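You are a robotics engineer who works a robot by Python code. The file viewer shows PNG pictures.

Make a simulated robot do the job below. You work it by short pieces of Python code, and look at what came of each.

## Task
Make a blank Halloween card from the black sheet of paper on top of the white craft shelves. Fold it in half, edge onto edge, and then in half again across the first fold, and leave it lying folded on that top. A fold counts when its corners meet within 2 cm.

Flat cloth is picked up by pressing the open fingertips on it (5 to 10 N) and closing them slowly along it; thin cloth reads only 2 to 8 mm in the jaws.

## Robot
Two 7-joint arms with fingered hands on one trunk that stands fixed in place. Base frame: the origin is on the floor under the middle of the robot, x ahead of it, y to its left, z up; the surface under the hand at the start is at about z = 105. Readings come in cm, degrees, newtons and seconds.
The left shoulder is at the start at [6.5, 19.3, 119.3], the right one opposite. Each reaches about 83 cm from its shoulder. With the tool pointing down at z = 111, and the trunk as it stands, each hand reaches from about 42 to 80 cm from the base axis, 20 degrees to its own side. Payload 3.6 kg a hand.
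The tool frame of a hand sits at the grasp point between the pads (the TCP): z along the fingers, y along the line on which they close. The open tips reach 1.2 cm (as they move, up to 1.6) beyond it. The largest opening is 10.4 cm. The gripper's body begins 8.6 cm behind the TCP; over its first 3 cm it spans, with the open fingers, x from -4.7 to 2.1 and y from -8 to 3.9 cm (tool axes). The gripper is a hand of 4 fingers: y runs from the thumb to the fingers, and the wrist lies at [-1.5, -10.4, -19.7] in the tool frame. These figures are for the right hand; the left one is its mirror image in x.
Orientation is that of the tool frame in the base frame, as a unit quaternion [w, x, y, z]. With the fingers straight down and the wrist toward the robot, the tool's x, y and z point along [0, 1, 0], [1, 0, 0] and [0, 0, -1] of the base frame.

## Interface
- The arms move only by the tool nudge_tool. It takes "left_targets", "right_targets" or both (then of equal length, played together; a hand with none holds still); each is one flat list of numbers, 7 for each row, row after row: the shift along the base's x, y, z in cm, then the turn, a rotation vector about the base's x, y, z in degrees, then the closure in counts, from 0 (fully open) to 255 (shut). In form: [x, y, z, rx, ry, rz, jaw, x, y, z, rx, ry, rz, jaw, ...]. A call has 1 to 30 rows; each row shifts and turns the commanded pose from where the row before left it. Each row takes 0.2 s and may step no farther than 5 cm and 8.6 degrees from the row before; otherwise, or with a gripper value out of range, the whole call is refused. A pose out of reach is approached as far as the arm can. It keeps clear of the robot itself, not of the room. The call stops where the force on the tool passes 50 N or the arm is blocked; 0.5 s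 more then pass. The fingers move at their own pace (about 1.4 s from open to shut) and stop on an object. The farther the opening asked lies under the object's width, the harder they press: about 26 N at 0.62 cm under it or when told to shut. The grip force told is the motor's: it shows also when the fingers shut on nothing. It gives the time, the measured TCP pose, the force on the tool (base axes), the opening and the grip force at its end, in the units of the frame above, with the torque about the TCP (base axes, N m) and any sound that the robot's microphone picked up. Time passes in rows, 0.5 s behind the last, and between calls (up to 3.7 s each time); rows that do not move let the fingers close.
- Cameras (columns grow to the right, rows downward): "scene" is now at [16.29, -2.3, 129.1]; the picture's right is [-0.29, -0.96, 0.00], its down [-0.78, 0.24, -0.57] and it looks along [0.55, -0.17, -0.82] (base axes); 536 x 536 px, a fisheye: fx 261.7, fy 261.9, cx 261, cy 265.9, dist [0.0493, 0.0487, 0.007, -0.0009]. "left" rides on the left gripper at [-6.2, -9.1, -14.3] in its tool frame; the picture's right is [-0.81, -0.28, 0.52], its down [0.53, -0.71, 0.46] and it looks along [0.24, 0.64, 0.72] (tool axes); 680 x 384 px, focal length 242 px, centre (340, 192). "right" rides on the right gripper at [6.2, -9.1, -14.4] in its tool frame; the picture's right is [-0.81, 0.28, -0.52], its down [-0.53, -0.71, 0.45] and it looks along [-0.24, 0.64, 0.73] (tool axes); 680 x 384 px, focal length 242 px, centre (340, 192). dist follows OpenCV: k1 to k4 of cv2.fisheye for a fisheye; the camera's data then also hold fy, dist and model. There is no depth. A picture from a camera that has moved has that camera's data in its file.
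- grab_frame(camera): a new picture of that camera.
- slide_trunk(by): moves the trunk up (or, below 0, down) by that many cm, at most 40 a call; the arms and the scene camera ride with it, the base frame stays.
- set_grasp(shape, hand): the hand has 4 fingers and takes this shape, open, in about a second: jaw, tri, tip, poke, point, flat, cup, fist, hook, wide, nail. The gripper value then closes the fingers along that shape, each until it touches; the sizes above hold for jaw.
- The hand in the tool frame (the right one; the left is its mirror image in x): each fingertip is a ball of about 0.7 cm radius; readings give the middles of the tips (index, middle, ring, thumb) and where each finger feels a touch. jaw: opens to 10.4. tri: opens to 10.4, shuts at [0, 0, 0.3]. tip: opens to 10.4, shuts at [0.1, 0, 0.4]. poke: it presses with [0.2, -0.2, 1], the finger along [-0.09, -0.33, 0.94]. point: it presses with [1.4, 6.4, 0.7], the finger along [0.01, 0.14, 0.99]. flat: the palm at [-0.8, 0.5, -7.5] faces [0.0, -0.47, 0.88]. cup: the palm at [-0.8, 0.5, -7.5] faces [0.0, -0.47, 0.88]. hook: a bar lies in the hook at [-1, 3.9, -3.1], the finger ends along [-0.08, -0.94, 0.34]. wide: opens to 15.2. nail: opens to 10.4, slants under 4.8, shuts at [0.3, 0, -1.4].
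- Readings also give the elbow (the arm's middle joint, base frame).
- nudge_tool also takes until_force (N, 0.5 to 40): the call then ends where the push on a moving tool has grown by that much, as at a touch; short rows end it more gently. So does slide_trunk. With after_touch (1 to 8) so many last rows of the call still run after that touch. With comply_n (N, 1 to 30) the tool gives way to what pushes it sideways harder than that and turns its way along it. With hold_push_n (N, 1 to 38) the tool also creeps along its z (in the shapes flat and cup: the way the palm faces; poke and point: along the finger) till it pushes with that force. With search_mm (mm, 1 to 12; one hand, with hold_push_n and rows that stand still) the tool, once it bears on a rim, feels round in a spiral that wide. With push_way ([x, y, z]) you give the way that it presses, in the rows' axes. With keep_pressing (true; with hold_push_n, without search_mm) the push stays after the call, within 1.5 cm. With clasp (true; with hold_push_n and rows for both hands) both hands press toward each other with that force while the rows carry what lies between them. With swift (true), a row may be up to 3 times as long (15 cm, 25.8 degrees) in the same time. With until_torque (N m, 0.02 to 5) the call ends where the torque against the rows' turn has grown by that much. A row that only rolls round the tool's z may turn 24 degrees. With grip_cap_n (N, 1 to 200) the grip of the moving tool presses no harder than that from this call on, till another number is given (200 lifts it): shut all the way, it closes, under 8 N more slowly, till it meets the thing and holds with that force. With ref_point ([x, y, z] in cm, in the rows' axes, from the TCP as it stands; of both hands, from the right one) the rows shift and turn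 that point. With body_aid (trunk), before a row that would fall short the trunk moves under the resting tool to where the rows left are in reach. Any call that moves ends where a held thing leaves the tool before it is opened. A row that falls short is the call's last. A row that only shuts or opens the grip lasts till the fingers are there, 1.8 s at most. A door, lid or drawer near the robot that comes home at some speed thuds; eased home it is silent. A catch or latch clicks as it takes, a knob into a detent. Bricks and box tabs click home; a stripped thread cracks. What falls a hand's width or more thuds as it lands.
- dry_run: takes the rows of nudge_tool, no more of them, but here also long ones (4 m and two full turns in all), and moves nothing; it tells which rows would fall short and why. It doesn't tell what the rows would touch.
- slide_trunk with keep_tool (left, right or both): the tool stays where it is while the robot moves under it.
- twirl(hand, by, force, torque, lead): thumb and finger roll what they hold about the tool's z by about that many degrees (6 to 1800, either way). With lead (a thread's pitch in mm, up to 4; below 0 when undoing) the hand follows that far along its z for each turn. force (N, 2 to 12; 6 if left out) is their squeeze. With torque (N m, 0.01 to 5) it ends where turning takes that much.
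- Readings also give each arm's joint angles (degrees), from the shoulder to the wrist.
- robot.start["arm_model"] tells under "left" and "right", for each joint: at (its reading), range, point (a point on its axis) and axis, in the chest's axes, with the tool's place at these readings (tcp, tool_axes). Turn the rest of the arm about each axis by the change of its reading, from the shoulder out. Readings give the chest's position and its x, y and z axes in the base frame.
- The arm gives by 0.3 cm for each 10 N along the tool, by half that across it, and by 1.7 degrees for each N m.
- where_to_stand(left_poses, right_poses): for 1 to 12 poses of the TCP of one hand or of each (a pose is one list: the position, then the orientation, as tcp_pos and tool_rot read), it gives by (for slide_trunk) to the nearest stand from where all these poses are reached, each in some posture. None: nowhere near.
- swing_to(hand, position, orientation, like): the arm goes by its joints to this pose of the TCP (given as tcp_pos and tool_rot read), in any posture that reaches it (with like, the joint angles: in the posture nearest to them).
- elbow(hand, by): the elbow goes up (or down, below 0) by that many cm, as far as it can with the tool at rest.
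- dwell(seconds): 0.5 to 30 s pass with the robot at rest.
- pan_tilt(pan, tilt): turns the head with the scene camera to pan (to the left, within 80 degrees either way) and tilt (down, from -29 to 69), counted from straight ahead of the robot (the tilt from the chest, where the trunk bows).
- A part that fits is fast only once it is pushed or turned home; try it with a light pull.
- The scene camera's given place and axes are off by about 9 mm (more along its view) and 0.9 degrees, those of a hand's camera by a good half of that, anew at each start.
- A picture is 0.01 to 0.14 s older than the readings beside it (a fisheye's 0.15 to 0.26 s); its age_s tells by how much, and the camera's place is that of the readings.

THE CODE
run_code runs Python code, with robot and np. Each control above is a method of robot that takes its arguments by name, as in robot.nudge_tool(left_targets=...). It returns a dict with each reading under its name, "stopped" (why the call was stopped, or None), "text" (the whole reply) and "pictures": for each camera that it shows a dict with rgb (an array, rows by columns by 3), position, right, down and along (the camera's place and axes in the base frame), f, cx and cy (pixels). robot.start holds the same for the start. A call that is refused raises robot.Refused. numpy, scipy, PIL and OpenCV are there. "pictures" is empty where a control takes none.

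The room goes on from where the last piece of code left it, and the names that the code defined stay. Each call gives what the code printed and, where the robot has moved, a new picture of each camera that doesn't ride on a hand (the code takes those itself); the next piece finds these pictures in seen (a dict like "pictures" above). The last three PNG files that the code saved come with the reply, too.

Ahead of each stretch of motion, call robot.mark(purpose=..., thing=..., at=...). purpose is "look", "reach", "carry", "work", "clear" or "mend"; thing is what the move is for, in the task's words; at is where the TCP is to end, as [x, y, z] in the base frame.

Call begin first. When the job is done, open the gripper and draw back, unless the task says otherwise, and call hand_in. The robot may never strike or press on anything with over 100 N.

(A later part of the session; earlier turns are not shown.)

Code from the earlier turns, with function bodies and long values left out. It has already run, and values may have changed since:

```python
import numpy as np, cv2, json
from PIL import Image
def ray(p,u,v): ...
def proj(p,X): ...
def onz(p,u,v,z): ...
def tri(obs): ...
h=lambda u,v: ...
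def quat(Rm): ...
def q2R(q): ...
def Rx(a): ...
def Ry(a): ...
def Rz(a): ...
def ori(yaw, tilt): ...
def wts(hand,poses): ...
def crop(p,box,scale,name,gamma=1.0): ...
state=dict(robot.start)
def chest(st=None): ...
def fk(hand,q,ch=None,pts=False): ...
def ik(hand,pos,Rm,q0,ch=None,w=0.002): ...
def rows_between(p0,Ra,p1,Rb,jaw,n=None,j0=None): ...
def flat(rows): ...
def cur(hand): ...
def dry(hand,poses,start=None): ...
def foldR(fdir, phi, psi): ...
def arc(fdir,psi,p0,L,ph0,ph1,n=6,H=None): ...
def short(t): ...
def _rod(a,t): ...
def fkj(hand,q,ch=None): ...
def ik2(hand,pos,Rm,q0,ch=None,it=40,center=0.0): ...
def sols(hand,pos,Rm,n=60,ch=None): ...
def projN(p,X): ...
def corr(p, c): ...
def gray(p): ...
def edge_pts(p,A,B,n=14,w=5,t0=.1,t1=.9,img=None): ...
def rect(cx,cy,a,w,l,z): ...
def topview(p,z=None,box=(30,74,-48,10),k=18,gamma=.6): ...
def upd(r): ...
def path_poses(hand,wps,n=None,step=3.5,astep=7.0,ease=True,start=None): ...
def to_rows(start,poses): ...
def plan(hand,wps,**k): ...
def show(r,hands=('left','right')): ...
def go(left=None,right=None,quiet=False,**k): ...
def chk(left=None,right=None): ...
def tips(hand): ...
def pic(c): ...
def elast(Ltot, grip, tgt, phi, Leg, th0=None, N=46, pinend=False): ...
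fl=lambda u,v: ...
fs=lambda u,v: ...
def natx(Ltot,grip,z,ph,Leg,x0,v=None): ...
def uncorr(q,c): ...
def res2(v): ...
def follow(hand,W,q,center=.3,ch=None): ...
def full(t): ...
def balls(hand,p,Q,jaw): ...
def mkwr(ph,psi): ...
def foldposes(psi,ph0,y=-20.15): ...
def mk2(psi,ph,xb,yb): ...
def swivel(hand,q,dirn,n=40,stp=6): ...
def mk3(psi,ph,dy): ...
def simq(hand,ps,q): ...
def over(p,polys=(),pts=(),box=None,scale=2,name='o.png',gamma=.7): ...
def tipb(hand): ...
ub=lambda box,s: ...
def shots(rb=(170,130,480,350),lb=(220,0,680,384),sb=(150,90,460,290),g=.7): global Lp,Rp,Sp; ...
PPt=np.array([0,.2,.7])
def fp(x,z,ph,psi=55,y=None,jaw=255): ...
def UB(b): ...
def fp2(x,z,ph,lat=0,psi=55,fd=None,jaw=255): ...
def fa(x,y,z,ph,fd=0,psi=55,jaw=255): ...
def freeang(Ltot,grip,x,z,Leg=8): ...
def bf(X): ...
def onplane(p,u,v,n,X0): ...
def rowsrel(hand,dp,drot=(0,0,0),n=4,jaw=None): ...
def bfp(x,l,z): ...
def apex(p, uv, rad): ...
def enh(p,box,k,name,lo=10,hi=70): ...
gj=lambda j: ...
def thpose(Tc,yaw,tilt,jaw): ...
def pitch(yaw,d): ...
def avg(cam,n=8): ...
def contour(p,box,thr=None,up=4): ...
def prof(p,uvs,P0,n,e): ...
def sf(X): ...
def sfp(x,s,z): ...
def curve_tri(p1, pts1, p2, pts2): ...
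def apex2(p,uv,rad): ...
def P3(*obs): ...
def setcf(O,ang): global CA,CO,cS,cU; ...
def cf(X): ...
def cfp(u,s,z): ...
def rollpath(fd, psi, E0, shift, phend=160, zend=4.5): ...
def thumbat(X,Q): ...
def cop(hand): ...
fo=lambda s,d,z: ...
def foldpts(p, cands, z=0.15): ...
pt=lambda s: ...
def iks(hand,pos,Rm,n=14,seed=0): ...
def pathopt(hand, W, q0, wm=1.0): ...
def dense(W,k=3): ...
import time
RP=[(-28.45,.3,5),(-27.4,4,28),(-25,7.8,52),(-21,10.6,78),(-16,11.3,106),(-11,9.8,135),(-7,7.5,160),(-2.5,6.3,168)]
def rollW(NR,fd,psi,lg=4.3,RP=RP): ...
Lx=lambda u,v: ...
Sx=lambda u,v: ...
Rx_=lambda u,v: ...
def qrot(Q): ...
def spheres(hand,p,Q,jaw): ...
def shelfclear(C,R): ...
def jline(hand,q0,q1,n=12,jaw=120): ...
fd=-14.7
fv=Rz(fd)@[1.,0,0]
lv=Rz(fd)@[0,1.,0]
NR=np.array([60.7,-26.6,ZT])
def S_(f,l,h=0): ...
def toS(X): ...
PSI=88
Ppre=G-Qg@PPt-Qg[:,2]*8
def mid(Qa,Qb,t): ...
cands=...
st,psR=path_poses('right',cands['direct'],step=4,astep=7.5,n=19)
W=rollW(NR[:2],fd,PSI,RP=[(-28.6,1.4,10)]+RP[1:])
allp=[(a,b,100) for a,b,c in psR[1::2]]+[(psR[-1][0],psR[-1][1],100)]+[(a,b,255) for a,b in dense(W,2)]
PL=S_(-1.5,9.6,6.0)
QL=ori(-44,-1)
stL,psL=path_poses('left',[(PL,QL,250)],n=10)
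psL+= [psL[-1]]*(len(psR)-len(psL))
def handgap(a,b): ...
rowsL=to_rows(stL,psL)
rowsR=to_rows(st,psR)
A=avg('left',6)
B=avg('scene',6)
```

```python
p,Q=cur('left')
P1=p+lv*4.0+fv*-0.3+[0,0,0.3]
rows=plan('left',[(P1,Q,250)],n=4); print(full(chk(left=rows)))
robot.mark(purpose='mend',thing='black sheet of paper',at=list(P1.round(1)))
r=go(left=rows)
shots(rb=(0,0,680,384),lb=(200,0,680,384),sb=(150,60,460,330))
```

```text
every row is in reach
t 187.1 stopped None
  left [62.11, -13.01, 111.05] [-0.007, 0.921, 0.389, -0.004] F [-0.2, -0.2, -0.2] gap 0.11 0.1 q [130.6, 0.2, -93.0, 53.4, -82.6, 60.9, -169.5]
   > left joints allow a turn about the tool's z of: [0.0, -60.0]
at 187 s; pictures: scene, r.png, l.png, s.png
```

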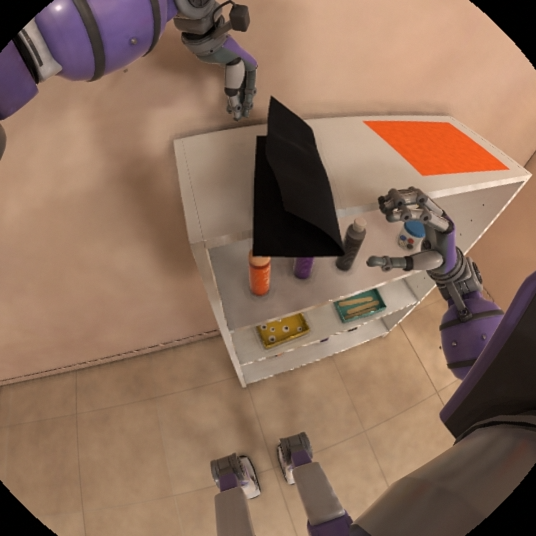

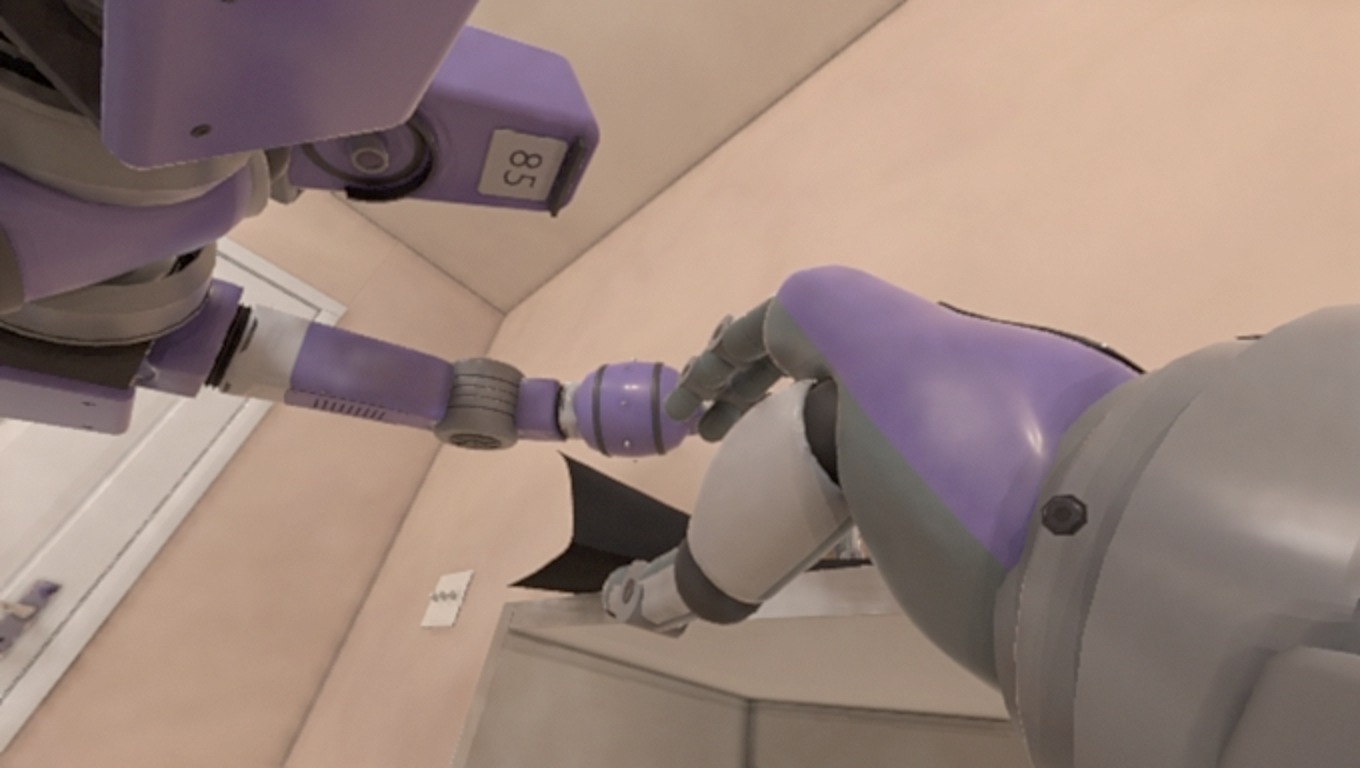

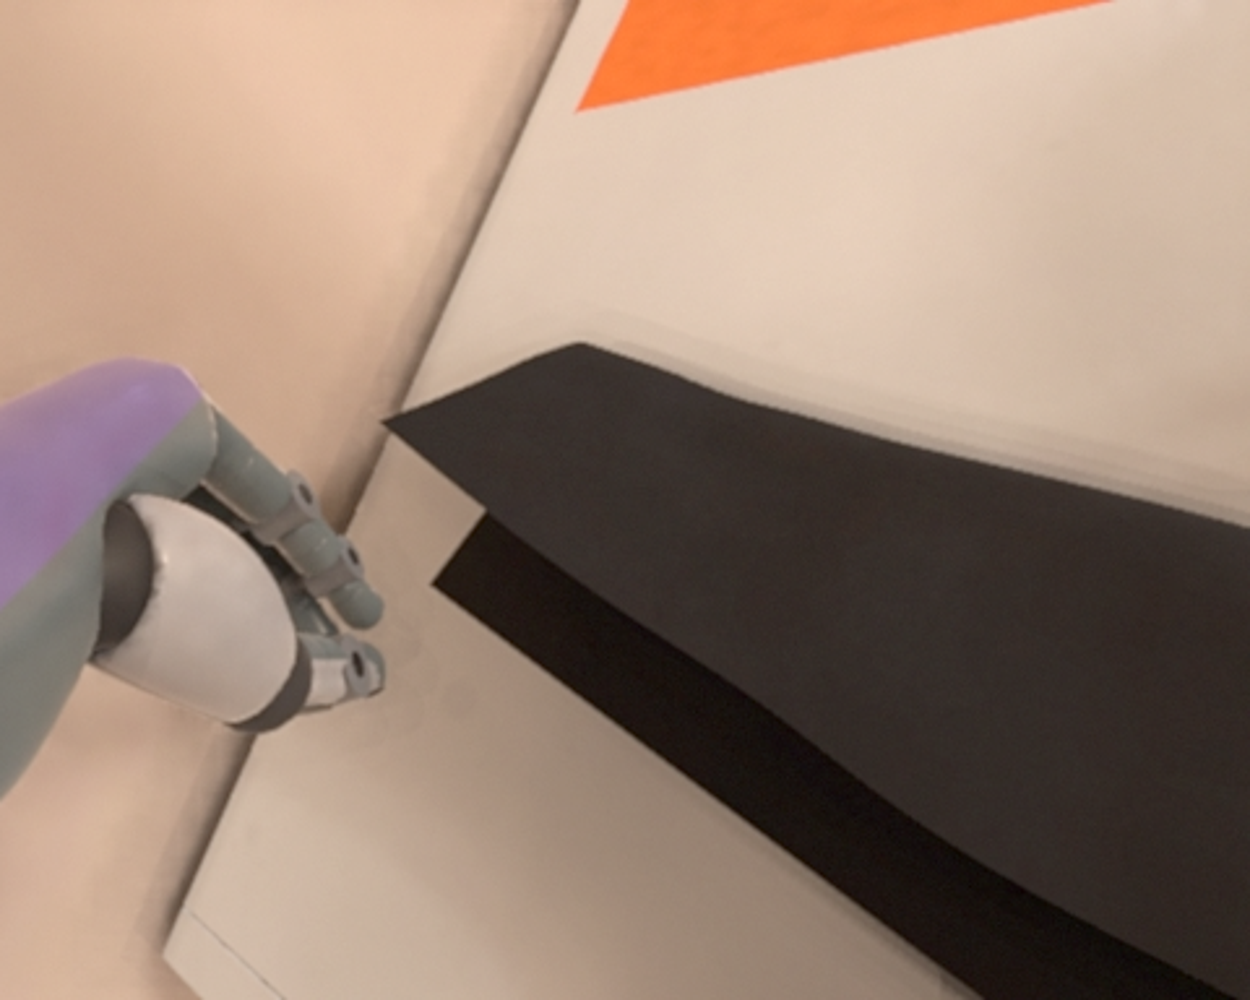

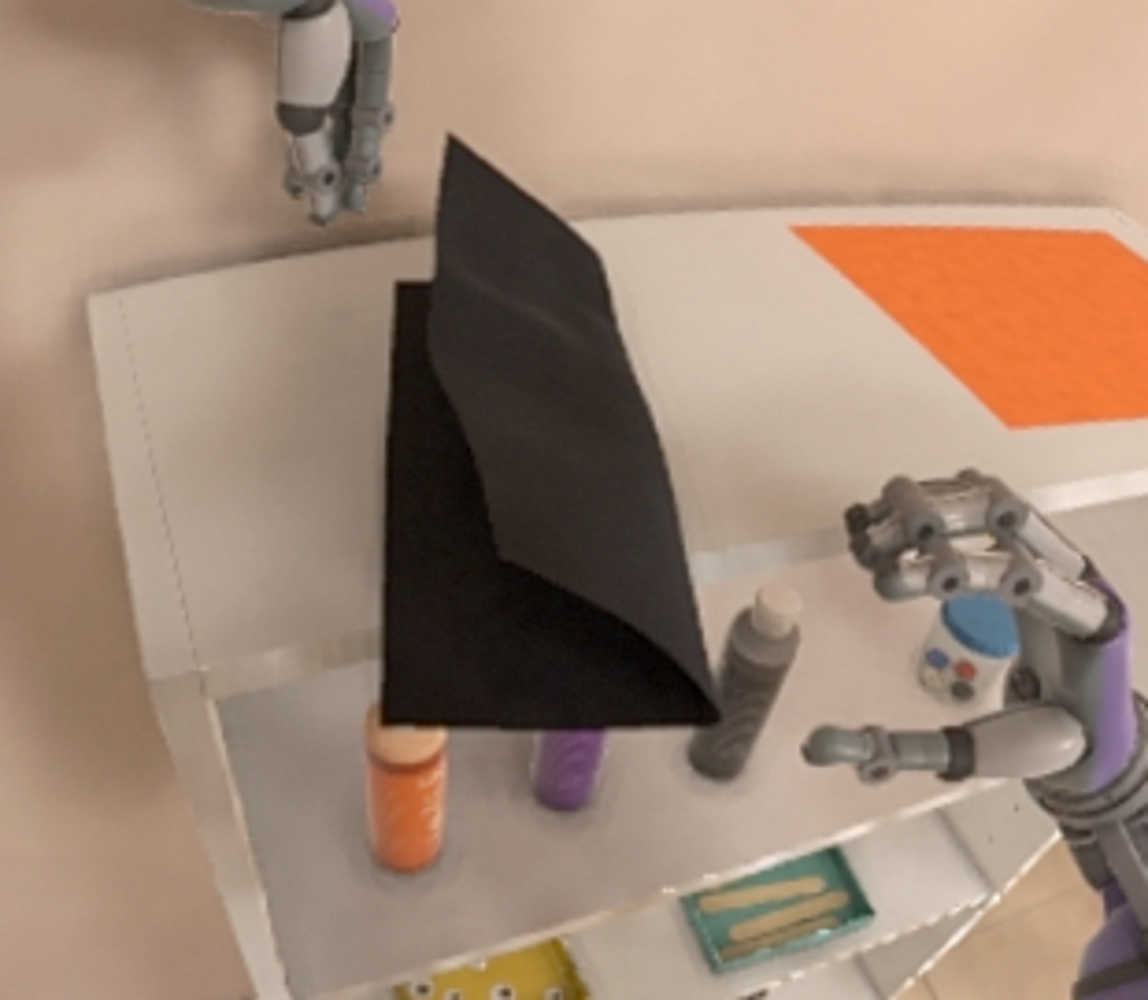

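```python
import os,glob
pl=[]
for k,v in list(globals().items()):
    if isinstance(v,dict) and 'rgb' in v and 'position' in v: pl.append((k,v['rgb'].shape,np.round(v['position'],1)))
    elif isinstance(v,dict) and 'time' in v and 'pictures' in v: pl.append((k,'result',v['time'],list(v['pictures'].keys())))
for x in pl: print(x)
print(sorted([(round(os.path.getmtime(f)-time.time()),f) for f in glob.glob('*.png')]))
print(r['text'])
```

```text
('r', 'result', 187.1, [])
('P_scene', (536, 536, 3), array([ 16.3,  -2.3, 129.1]))
('P_left', (384, 680, 3), array([ 32.9,  -8. , 143.7]))
('P_right', (384, 680, 3), array([ 30. , -35.9, 140.7]))
('R', (384, 680, 3), array([ 30. , -35.9, 140.7]))
('state', 'result', 187.1, ['scene', 'right', 'left'])
('A', (384, 680, 3), array([ 50.2, -15.5, 125.8]))
('pr', (384, 680, 3), array([ 39.7, -24.1, 120.5]))
('c2', (384, 680, 3), array([ 39.7, -24.1, 120.5]))
('L2', (384, 680, 3), array([ 32.8,  -8.2, 143.8]))
('S2', (536, 536, 3), array([ 16. ,  -1.9, 128.9]))
('R3', (384, 680, 3), array([ 32.1, -23.9, 120.4]))
('L3', (384, 680, 3), array([ 32.8,  -8.1, 143.8]))
('S3', (536, 536, 3), array([ 16. ,  -1.9, 129. ]))
('f', 'result', 187.1, ['scene', 'right', 'left'])
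('R3r', (384, 680, 3), array([ 32.1, -24. , 120.5]))
('L3r', (384, 680, 3), array([ 32.8,  -8. , 143.7]))
('S3r', (536, 536, 3), array([ 16.3,  -2.3, 129.1]))
('R4', (384, 680, 3), array([ 18.9, -31.3, 107.2]))
('L4', (384, 680, 3), array([ 44.1,   1.5, 118.4]))
('S4', (536, 536, 3), array([ 16. ,  -2.2, 129.4]))
('R4r', (384, 680, 3), array([ 18.6, -31.1, 107.1]))
('L4r', (384, 680, 3), array([ 44.6,   1.6, 118.2]))
('S4r', (536, 536, 3), array([ 16.2,  -2.3, 129.3]))
('R5', (384, 680, 3), array([ 22. , -29.2, 102.3]))
('L5', (384, 680, 3), array([ 43.3,   1.1, 117.3]))
('S5', (536, 536, 3), array([ 16. ,  -2.3, 129.6]))
('Rp', (384, 680, 3), array([ 20.2, -35.7,  98.4]))
('Lp', (384, 680, 3), array([ 50.8, -11.5, 126.1]))
('Sp', (536, 536, 3), array([ 16.1,  -2.3, 129.5]))
('B', (536, 536, 3), array([ 16.1,  -2.3, 129.5]))
('Ra', (384, 680, 3), array([ 40.6, -42.9, 124.1]))
('La', (384, 680, 3), array([ 34. , -18. , 120.9]))
('Sa', (536, 536, 3), array([ 16.3,  -2.3, 128.6]))
[(-4669, 'scene0.png'), (-4668, 'left0.png'), (-4667, 'right0.png'), (-4564, 'a.png'), (-4563, 'b.png'), (-4563, 'c.png'), (-4277, 't_left.png'), (-4277, 't_right.png'), (-4277, 't_scene.png'), (-2614, 'sfull.png'), (-2319, 'o.png'), (-2246, 'le.png'), (-2227, 're.png'), (-2039, 'prof.png'), (-1310, 'se.png'), (-1310, 'se2.png'), (-1069, 's0.png'), (-884, 'l0.png'), (-884, 'r0.png'), (-73, 'l2.png'), (-70, 's2.png'), (-53, 'l.png'), (-53, 'r.png'), (-52, 's.png')]
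time: 187.1
left_tcp_pos: [62.11, -13.01, 111.05]
left_tool_rot: [-0.007, 0.921, 0.389, -0.004]
left_contact_force: [-0.2, -0.2, -0.2]
left_ft_torque: [-0.01, 0.01, 0.01]
left_finger_gap: 0.11
left_grip_force: 0.1
left_shape: jaw
left_fingertips: [[-0.6, 0.78, 0.44], [1.16, 0.75, 0.38], [2.83, 0.78, 0.06], [0.01, -0.98, 0.36]]
left_joint angles: [130.6, 0.2, -93.0, 53.4, -82.6, 60.9, -169.5]
left_elbow: [36.66, 16.42, 126.92]
right_tcp_pos: [31.53, -23.64, 105.96]
right_tool_rot: [0.038, 0.161, 0.69, 0.704]
right_contact_force: [0.0, 0.0, 0.3]
right_ft_torque: [0.0, -0.01, -0.05]
right_finger_gap: 6.3
right_grip_force: 0.0
right_shape: jaw
right_fingertips: [[0.61, 3.76, 0.38], [-1.08, 3.79, 0.38], [-2.71, 3.93, 0.03], [0.03, -3.84, 0.32]]
right_joint angles: [3.9, 24.2, 29.4, 112.0, 156.5, -77.1, -73.6]
right_elbow: [-1.71, -33.32, 92.57]
left joints allow a turn about the tool's z of: [0.0, -60.0]
trunk travel left (down, up): [-42.5, 11.1]
chest position: [4.63, -0.04, 120.2]
chest axes: [[0.8991, 0.0, -0.4377], [0.0, 1.0, 0.0], [0.4377, 0.0, 0.8991]]
head pan, tilt: [-16.8, 54.9]
at 187 s; pictures: none, as the robot has not moved
```

View s0.png

```text
The path s0.png is not an absolute path, it should start with `/`. Maybe you meant /s0.png?
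```

```python
for a,b in (('s0.png','x1.png'),('l0.png','x2.png'),('r0.png','x3.png')): Image.open(a).save(b)
print(os.getcwd())
```

```text
/workdir/runs/start0
at 187 s; pictures: x1.png, x2.png, x3.png
```

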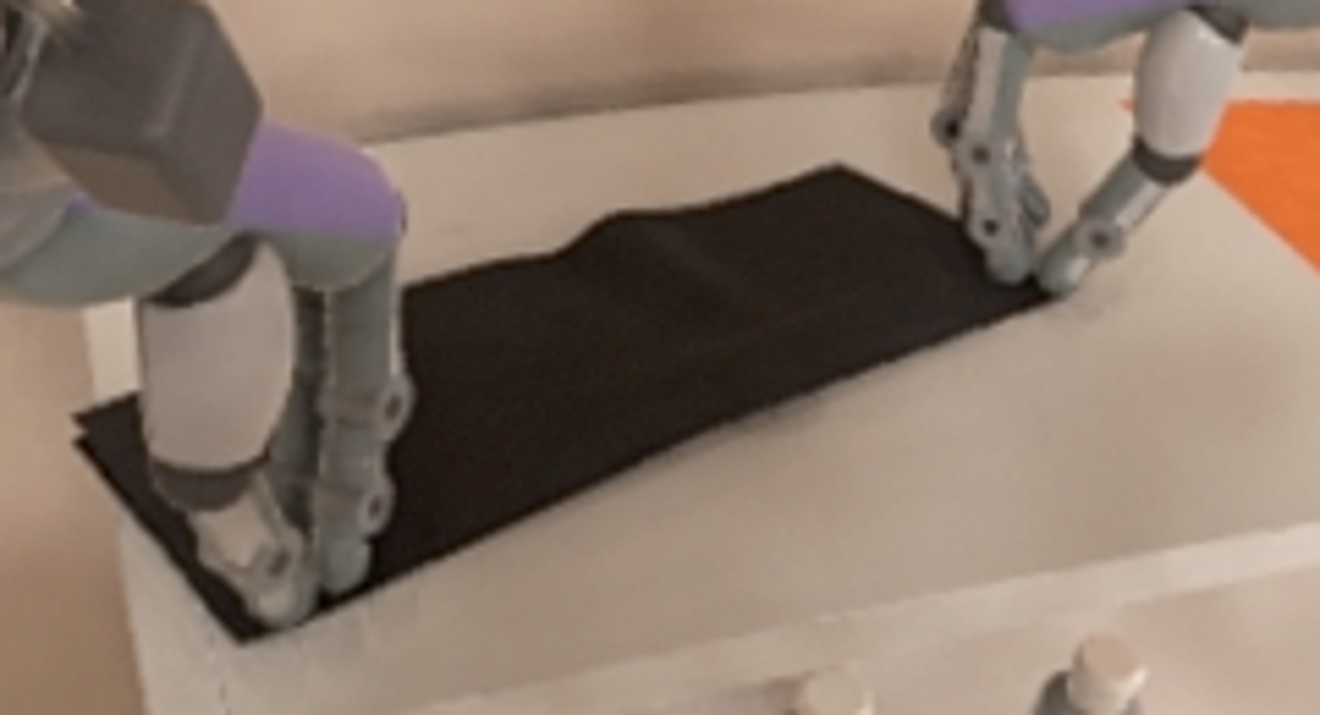

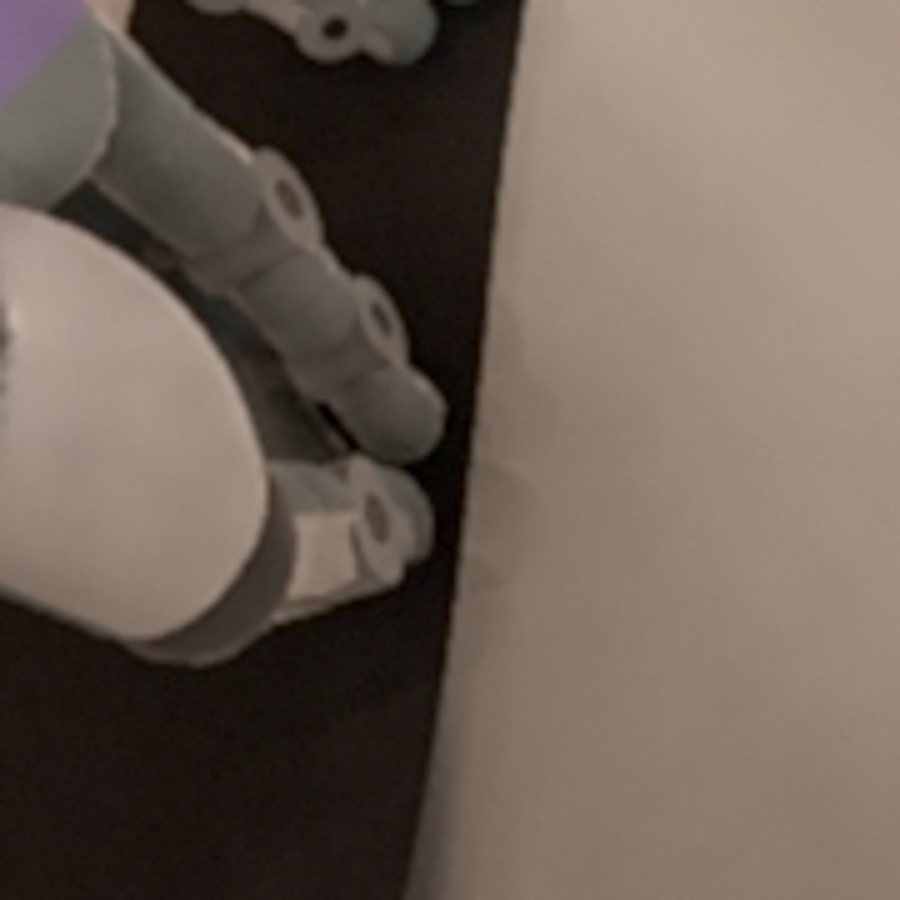

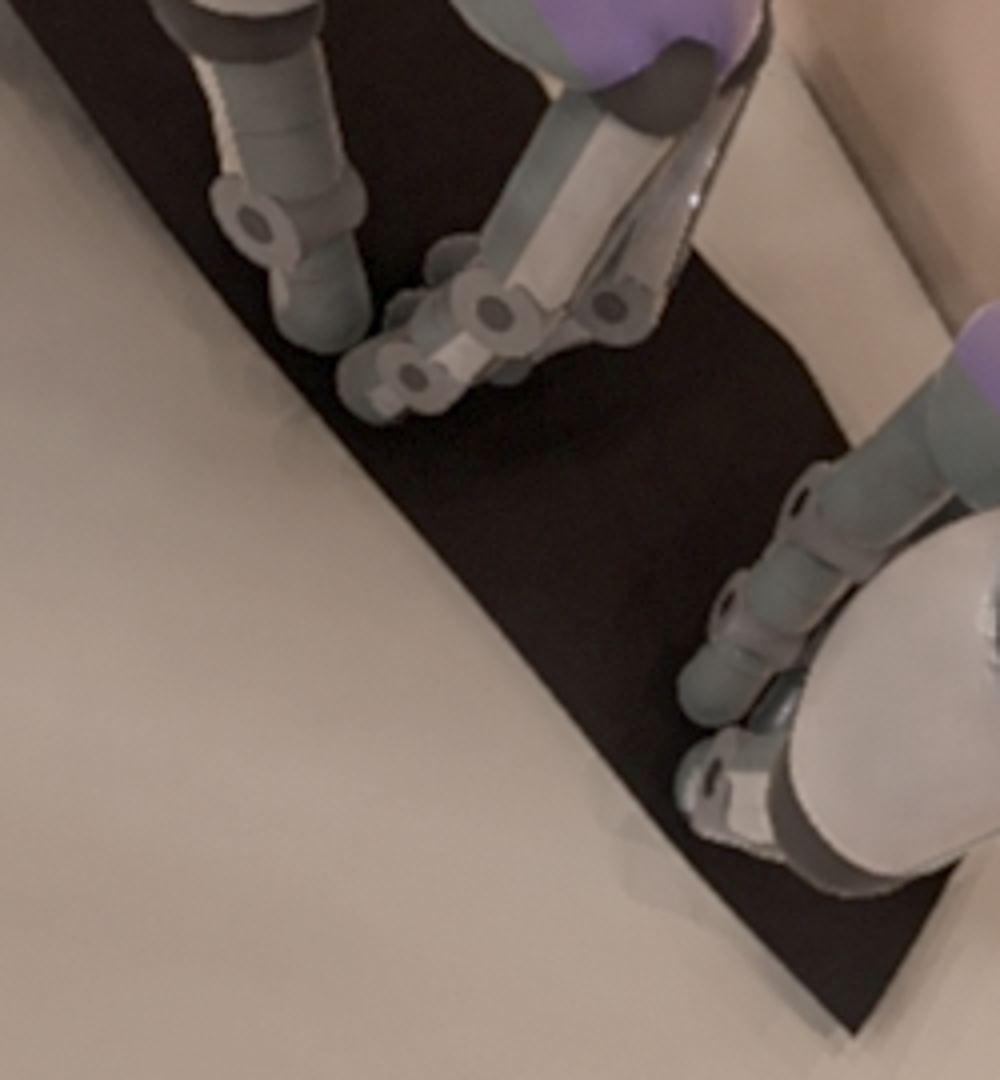

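```python
S0=avg('scene',12); L0=avg('left',8); R0_=avg('right',8)
enh(S0,(240,170,360,270),10,'se.png',5,70)
enh(S0,(240,85,350,265),6,'se2.png',15,60)
enh(L0,(330,110,680,384),4,'le.png',10,60)
```

```text
at 187 s; pictures: se.png, se2.png, le.png
```

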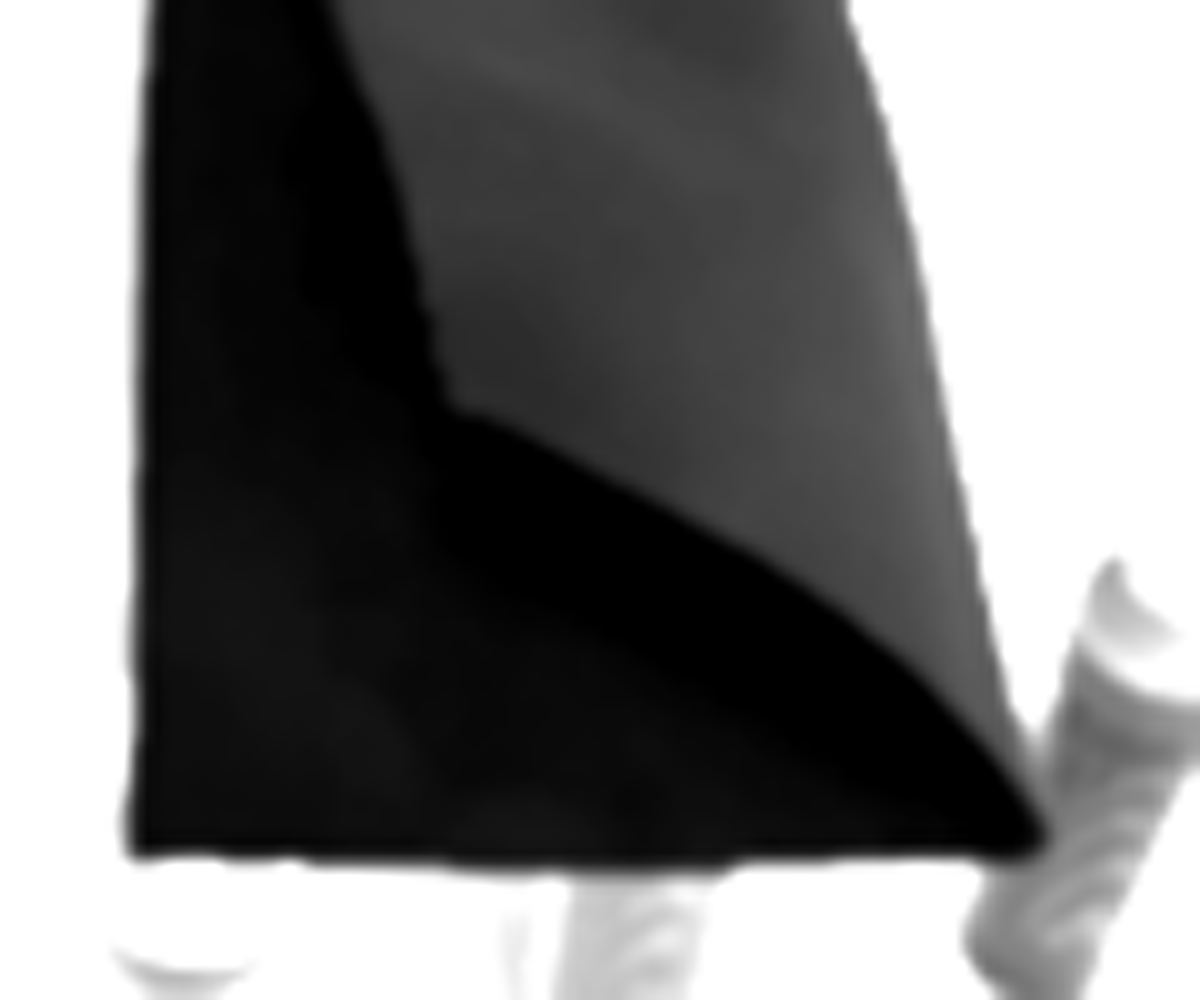

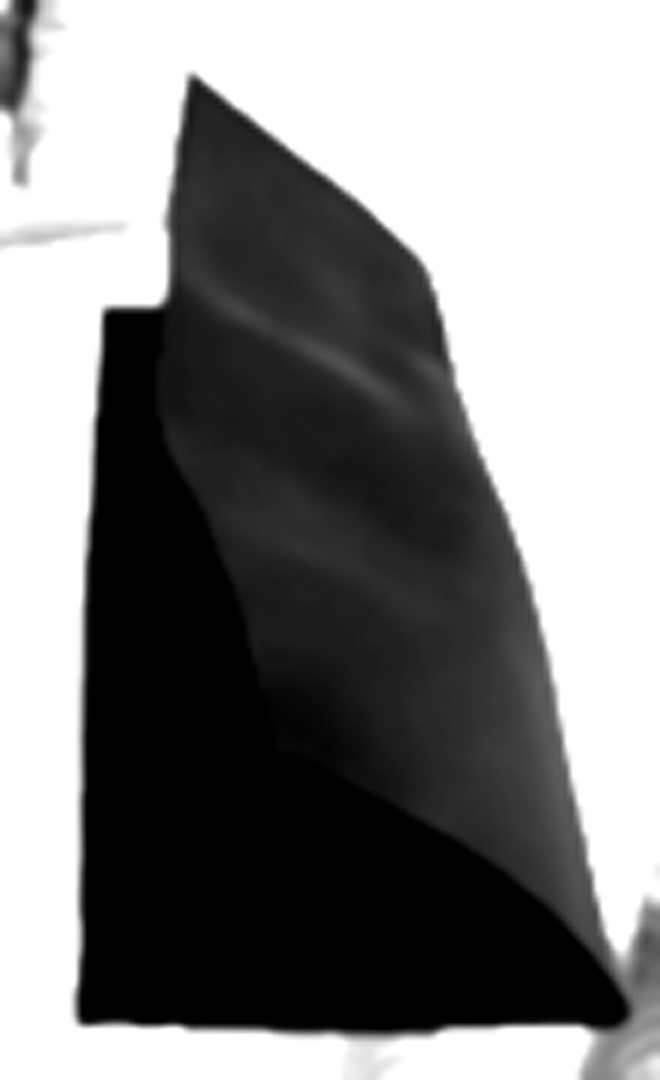

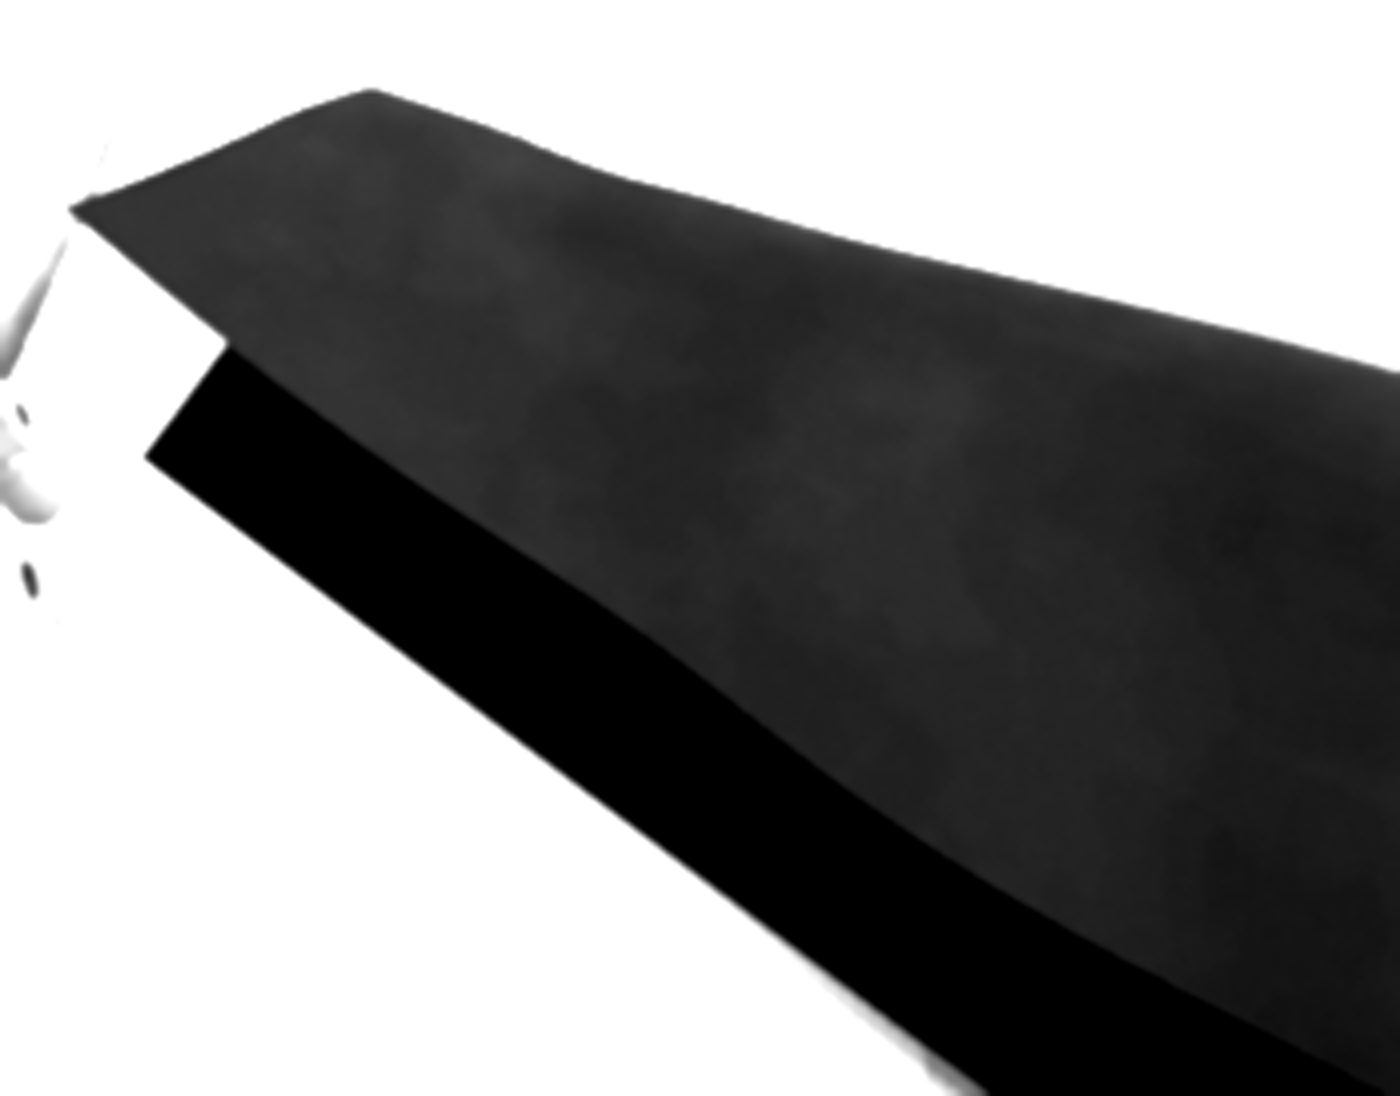

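```python
E=lambda u,v:(240+(u+.5)/10-.5,170+(v+.5)/10-.5)
fdn=-16.8; fn=Rz(fdn)@[1.,0,0]; ln=Rz(fdn)@[0,1.,0]
NLp=np.array([31.62,-18.06,104.5])
top=prof(S0,[E(*x) for x in [(1055,840),(1030,790),(990,740),(940,690),(880,640),(800,590),(700,530),(600,480),(520,435),(452,408)]],NLp,fn,ln)
bot=prof(S0,[E(*x) for x in [(1055,840),(1020,862),(950,868),(800,872),(600,878),(400,872),(130,860)]],NLp,fn,ln)
print(top.round(2)); print(np.degrees(np.arctan2(*np.diff(top,axis=0).T[::-1])).round(0)); print(bot.round(2))
E2=lambda u,v:(330+(u+.5)/4-.5,110+(v+.5)/4-.5); E3=lambda u,v:(240+(u+.5)/6-.5,85+(v+.5)/6-.5)
cv_=curve_tri(L0,[E2(*x) for x in [(370,86),(310,108),(250,136),(160,176),(66,209)]],S0,[E3(*x) for x in [(432,272),(405,240),(350,196),(270,136),(190,70)]])
for X,e in cv_: print('farend',toS(X),e)
cv_=curve_tri(L0,[E2(*x) for x in [(370,86),(500,130),(620,176),(750,212),(870,245),(1000,274),(1200,320),(1398,370)]],S0,[E3(*x) for x in [(432,272),(450,360),(480,450),(520,550),(550,660),(575,790),(605,930),(633,1010)]])
for X,e in cv_: print('crease',toS(X),e)
cv_=curve_tri(L0,[E2(*x) for x in [(66,209),(230,345),(400,470),(620,612),(830,780),(1000,892),(1200,995),(1390,1090)]],S0,[E3(*x) for x in [(190,70),(168,220),(168,300),(158,390),(168,450),(210,520),(245,610),(260,690),(280,748)]])
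for X,e in cv_: print('edge',toS(X),e)
```

```text
[[-0.08 -0.16]
 [ 0.5   0.83]
 [ 1.23  1.76]
 [ 2.04  2.66]
 [ 2.92  3.5 ]
 [ 3.98  4.31]
 [ 5.22  5.23]
 [ 6.37  5.97]
 [ 7.26  6.6 ]
 [ 7.97  6.97]]
[60. 52. 48. 44. 37. 37. 32. 36. 28.]
[[-0.08 -0.16]
 [ 0.27 -0.6 ]
 [ 1.17 -0.71]
 [ 3.1  -0.76]
 [ 5.62 -0.83]
 [ 8.11 -0.65]
 [11.41 -0.32]]
farend [ 0.39 -0.59  1.25] 0.01
farend [-0.14  1.8   3.58] 0.0
farend [-0.34  3.72  5.1 ] 0.0
farend [-0.54  6.13  7.04] 0.01
farend [-0.1   7.85  8.28] 0.1
crease [ 0.39 -0.59  1.25] 0.01
crease [-3.43 -0.1   1.43] 0.0
crease [-6.08 -0.07  0.81] 0.01
crease [-8.63  0.03  0.8 ] 0.0
crease [-10.66   0.17   0.95] 0.0
crease [-12.52   0.66   1.91] 0.0
crease [-14.74   1.     2.57] 0.0
crease [-16.59   0.89   2.35] 0.0
edge [0.32 7.78 7.84] 0.03
edge [-3.58  8.47  6.1 ] 0.02
edge [-7.19  8.91  5.25] 0.0
edge [-10.87   9.24   5.01] 0.0
edge [-13.67   9.7    4.59] 0.09
edge [-15.28   9.9    5.48] 0.17
edge [-16.6    9.94   6.23] 0.12
edge [-17.55   9.97   6.78] 0.07
at 187 s; pictures: none, as the robot has not moved
```

```python
Qp=foldR(fdn,3,90); X=NLp+fn*1.6+ln*0.6; X[2]=104.65
P=X-Qp@PPt
rows=plan('right',[(P,Qp,170)],n=5); rows+=[[0,0,0,0,0,0,255]]
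print(P,full(chk(right=rows)),shelfclear(*spheres('right',P,Qp,170)))
robot.mark(purpose='work',thing='fold of the black sheet',at=list(P.round(1)))
r=go(right=rows,grip_cap_n=200)
print(r['text'])
shots(rb=(200,150,480,350),lb=(200,0,680,384),sb=(200,70,440,300))
```

```text
[ 33.11 -18.62 104.45] every row is in reach (np.float64(2.822169985073498), 8)
t 189.9 stopped None
  right [33.1, -18.57, 104.62] [0.085, 0.121, 0.696, 0.703] F [0.2, 0.8, 1.2] gap 0.03 0.0 q [11.4, 13.9, 25.8, 112.2, 145.3, -80.9, -75.6]
   > right joints allow a turn about the tool's z of: [90.0, -120.0]
time: 189.9
left_tcp_pos: [62.13, -13.04, 111.02]
left_tool_rot: [-0.009, 0.921, 0.389, -0.004]
left_contact_force: [0.7, -0.2, -0.3]
left_ft_torque: [-0.02, 0.01, 0.0]
left_finger_gap: 0.11
left_grip_force: 0.0
left_shape: jaw
left_fingertips: [[-0.6, 0.78, 0.44], [1.16, 0.75, 0.38], [2.83, 0.78, 0.06], [0.01, -0.98, 0.36]]
left_joint angles: [130.6, 0.1, -93.0, 53.2, -82.6, 61.0, -169.6]
left_elbow: [37.19, 16.46, 127.02]
right_tcp_pos: [33.1, -18.57, 104.62]
right_tool_rot: [0.085, 0.121, 0.696, 0.703]
right_contact_force: [0.2, 0.8, 1.2]
right_ft_torque: [-0.02, -0.06, -0.02]
right_finger_gap: 0.03
right_grip_force: 0.0
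right_shape: jaw
right_fingertips: [[0.6, 0.66, 0.39], [-1.02, 0.69, 0.45], [-2.84, 0.42, 0.2], [0.02, -0.88, 0.46]]
right_joint angles: [11.4, 13.9, 25.8, 112.2, 145.3, -80.9, -75.6]
right_elbow: [1.53, -28.04, 89.48]
right joints allow a turn about the tool's z of: [90.0, -120.0]
trunk travel left (down, up): [-42.5, 11.1]
chest position: [4.62, -0.04, 120.22]
chest axes: [[0.8993, 0.0, -0.4373], [0.0, 1.0, 0.0], [0.4373, 0.0, 0.8993]]
head pan, tilt: [-16.8, 54.9]
at 190 s; pictures: scene, r.png, l.png, s.png
```

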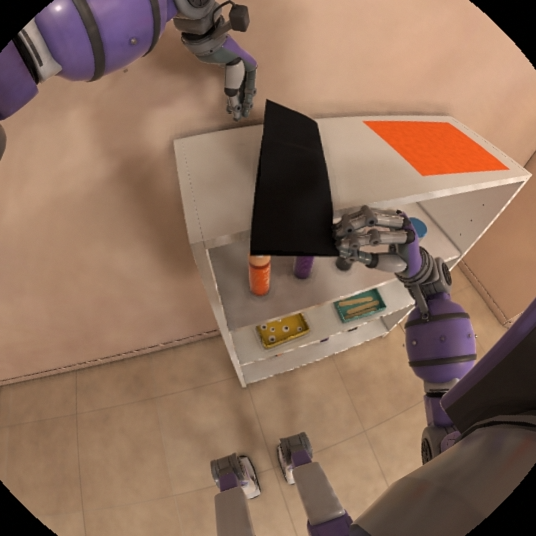

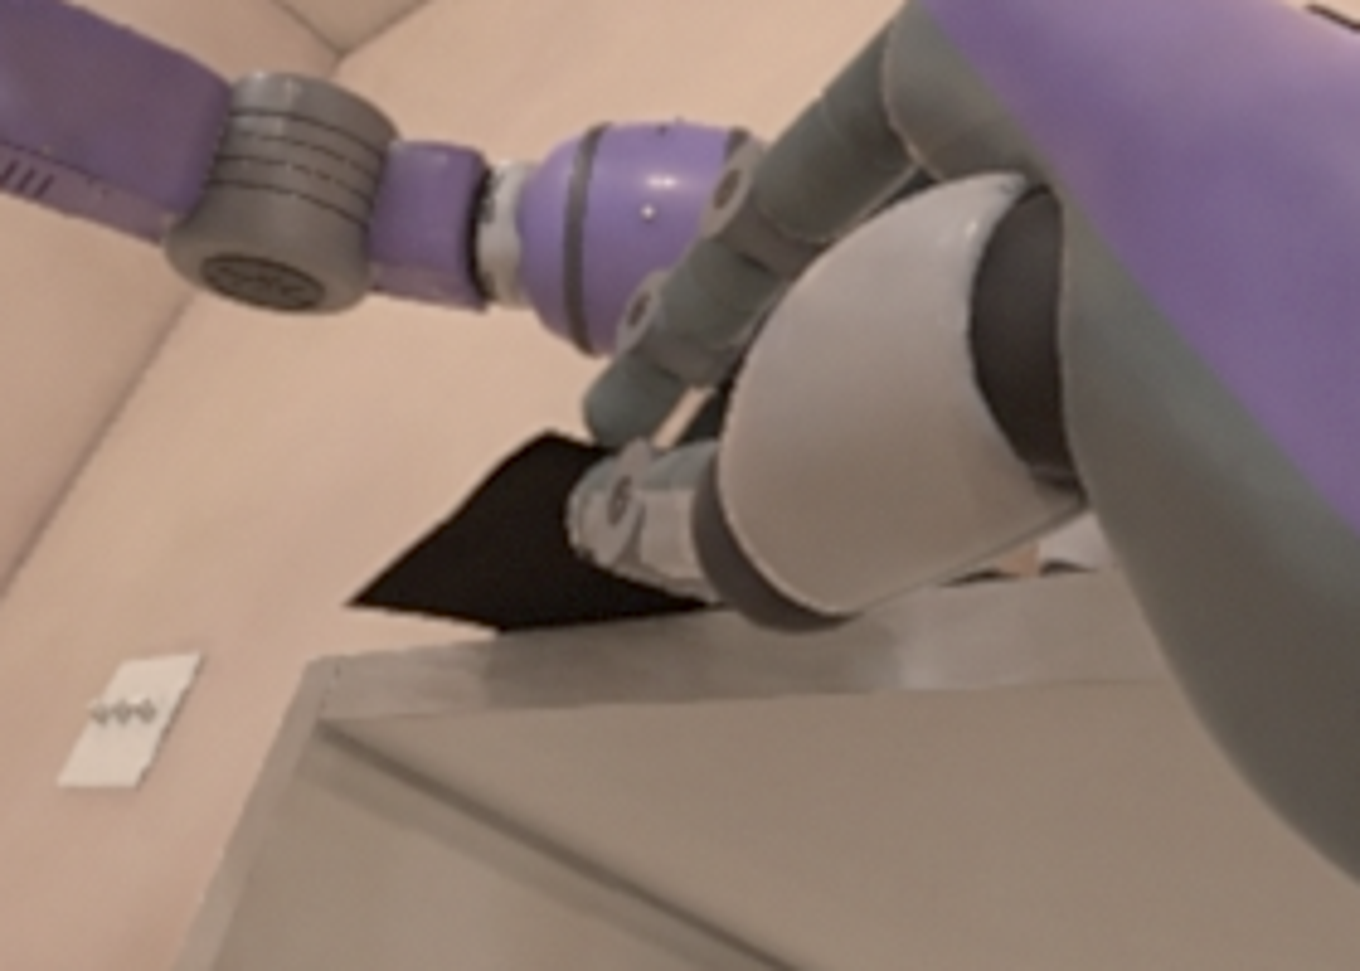

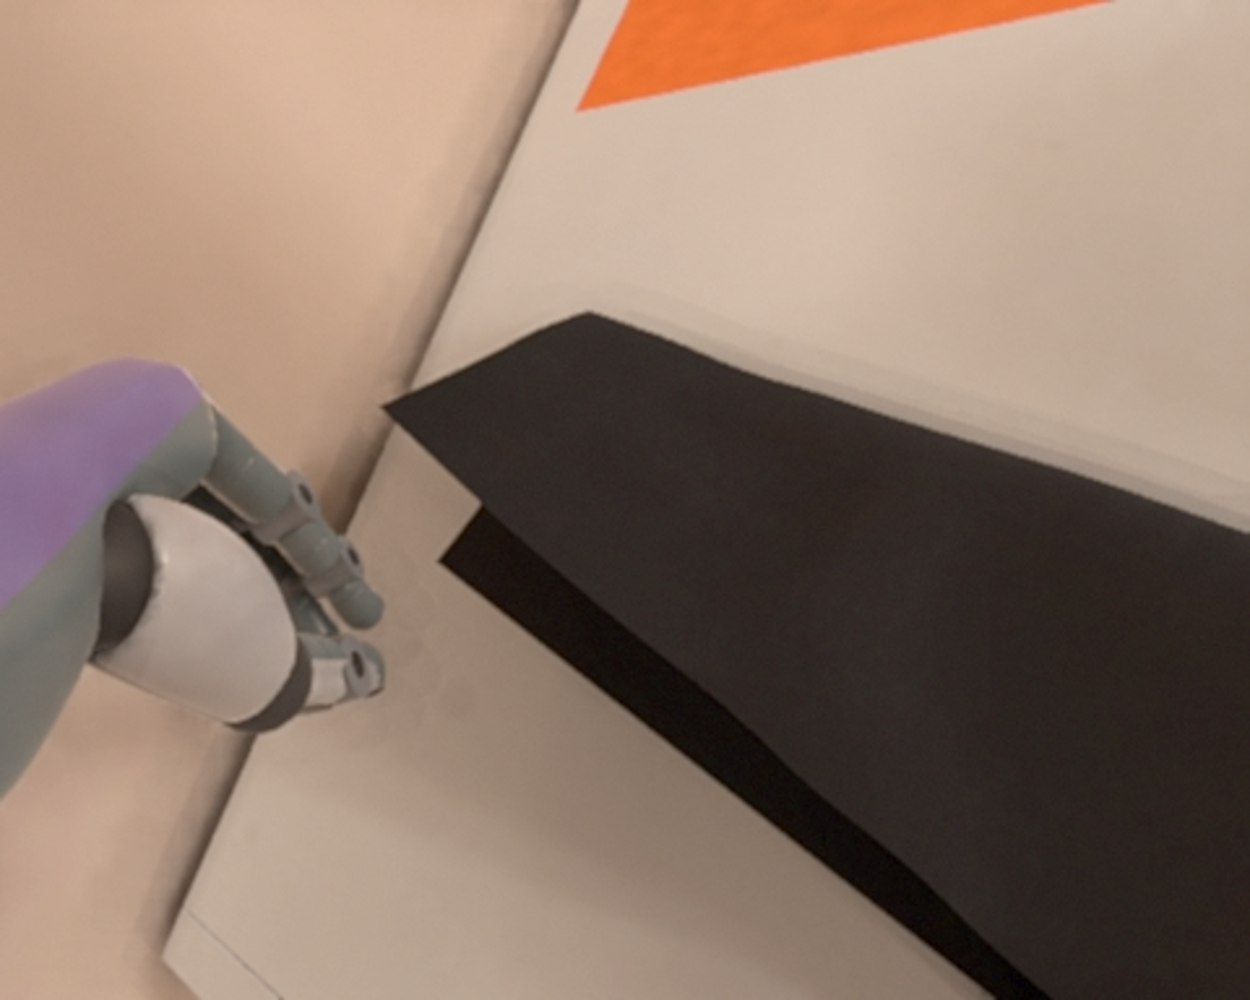

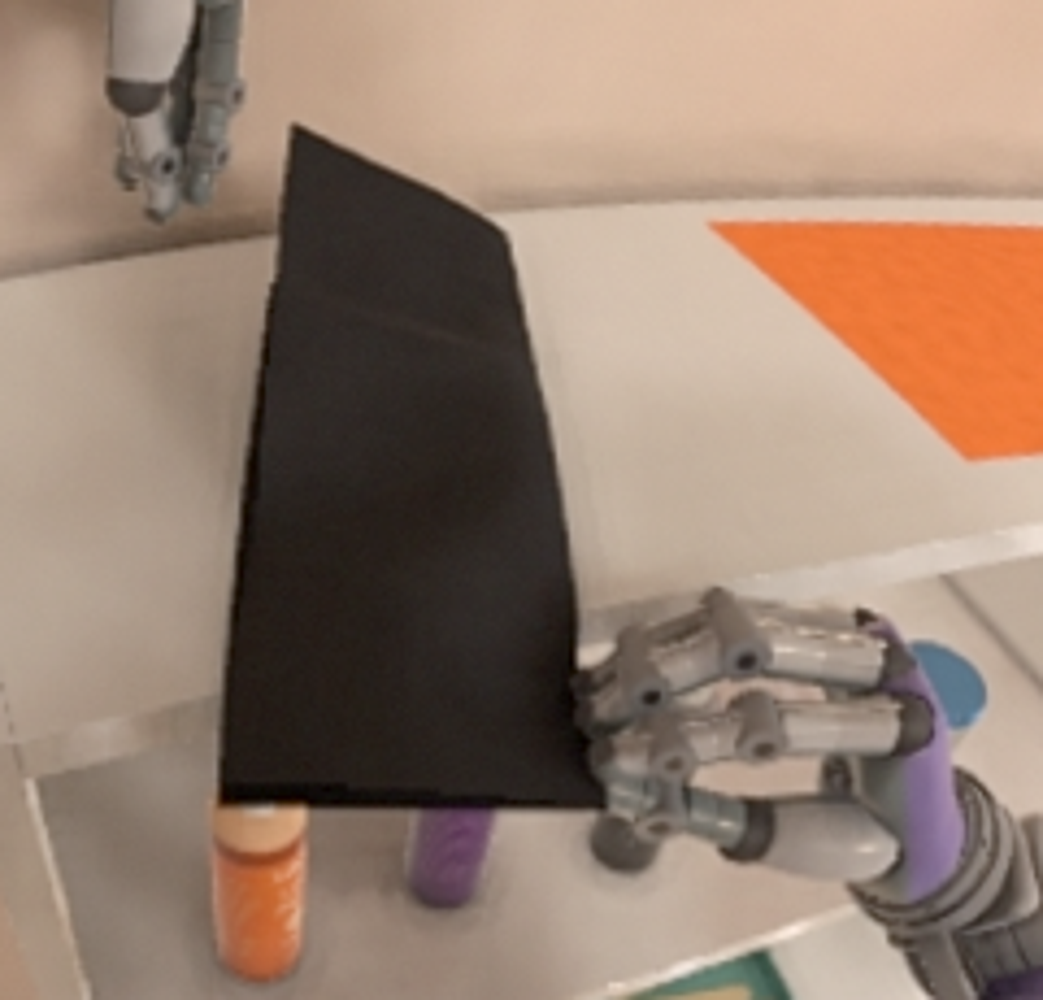

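```python
g=robot.grab_frame(camera='right'); print(g['text'])
S1=avg('scene',8); enh(S1,(290,190,400,280),11,'se.png',5,130)
R1=avg('right',6); crop(dict(rgb=R1['rgb']),(290,210,390,310),10,'re.png',.7)
```

```text
taken
at 193 s; pictures: se.png, re.png
```

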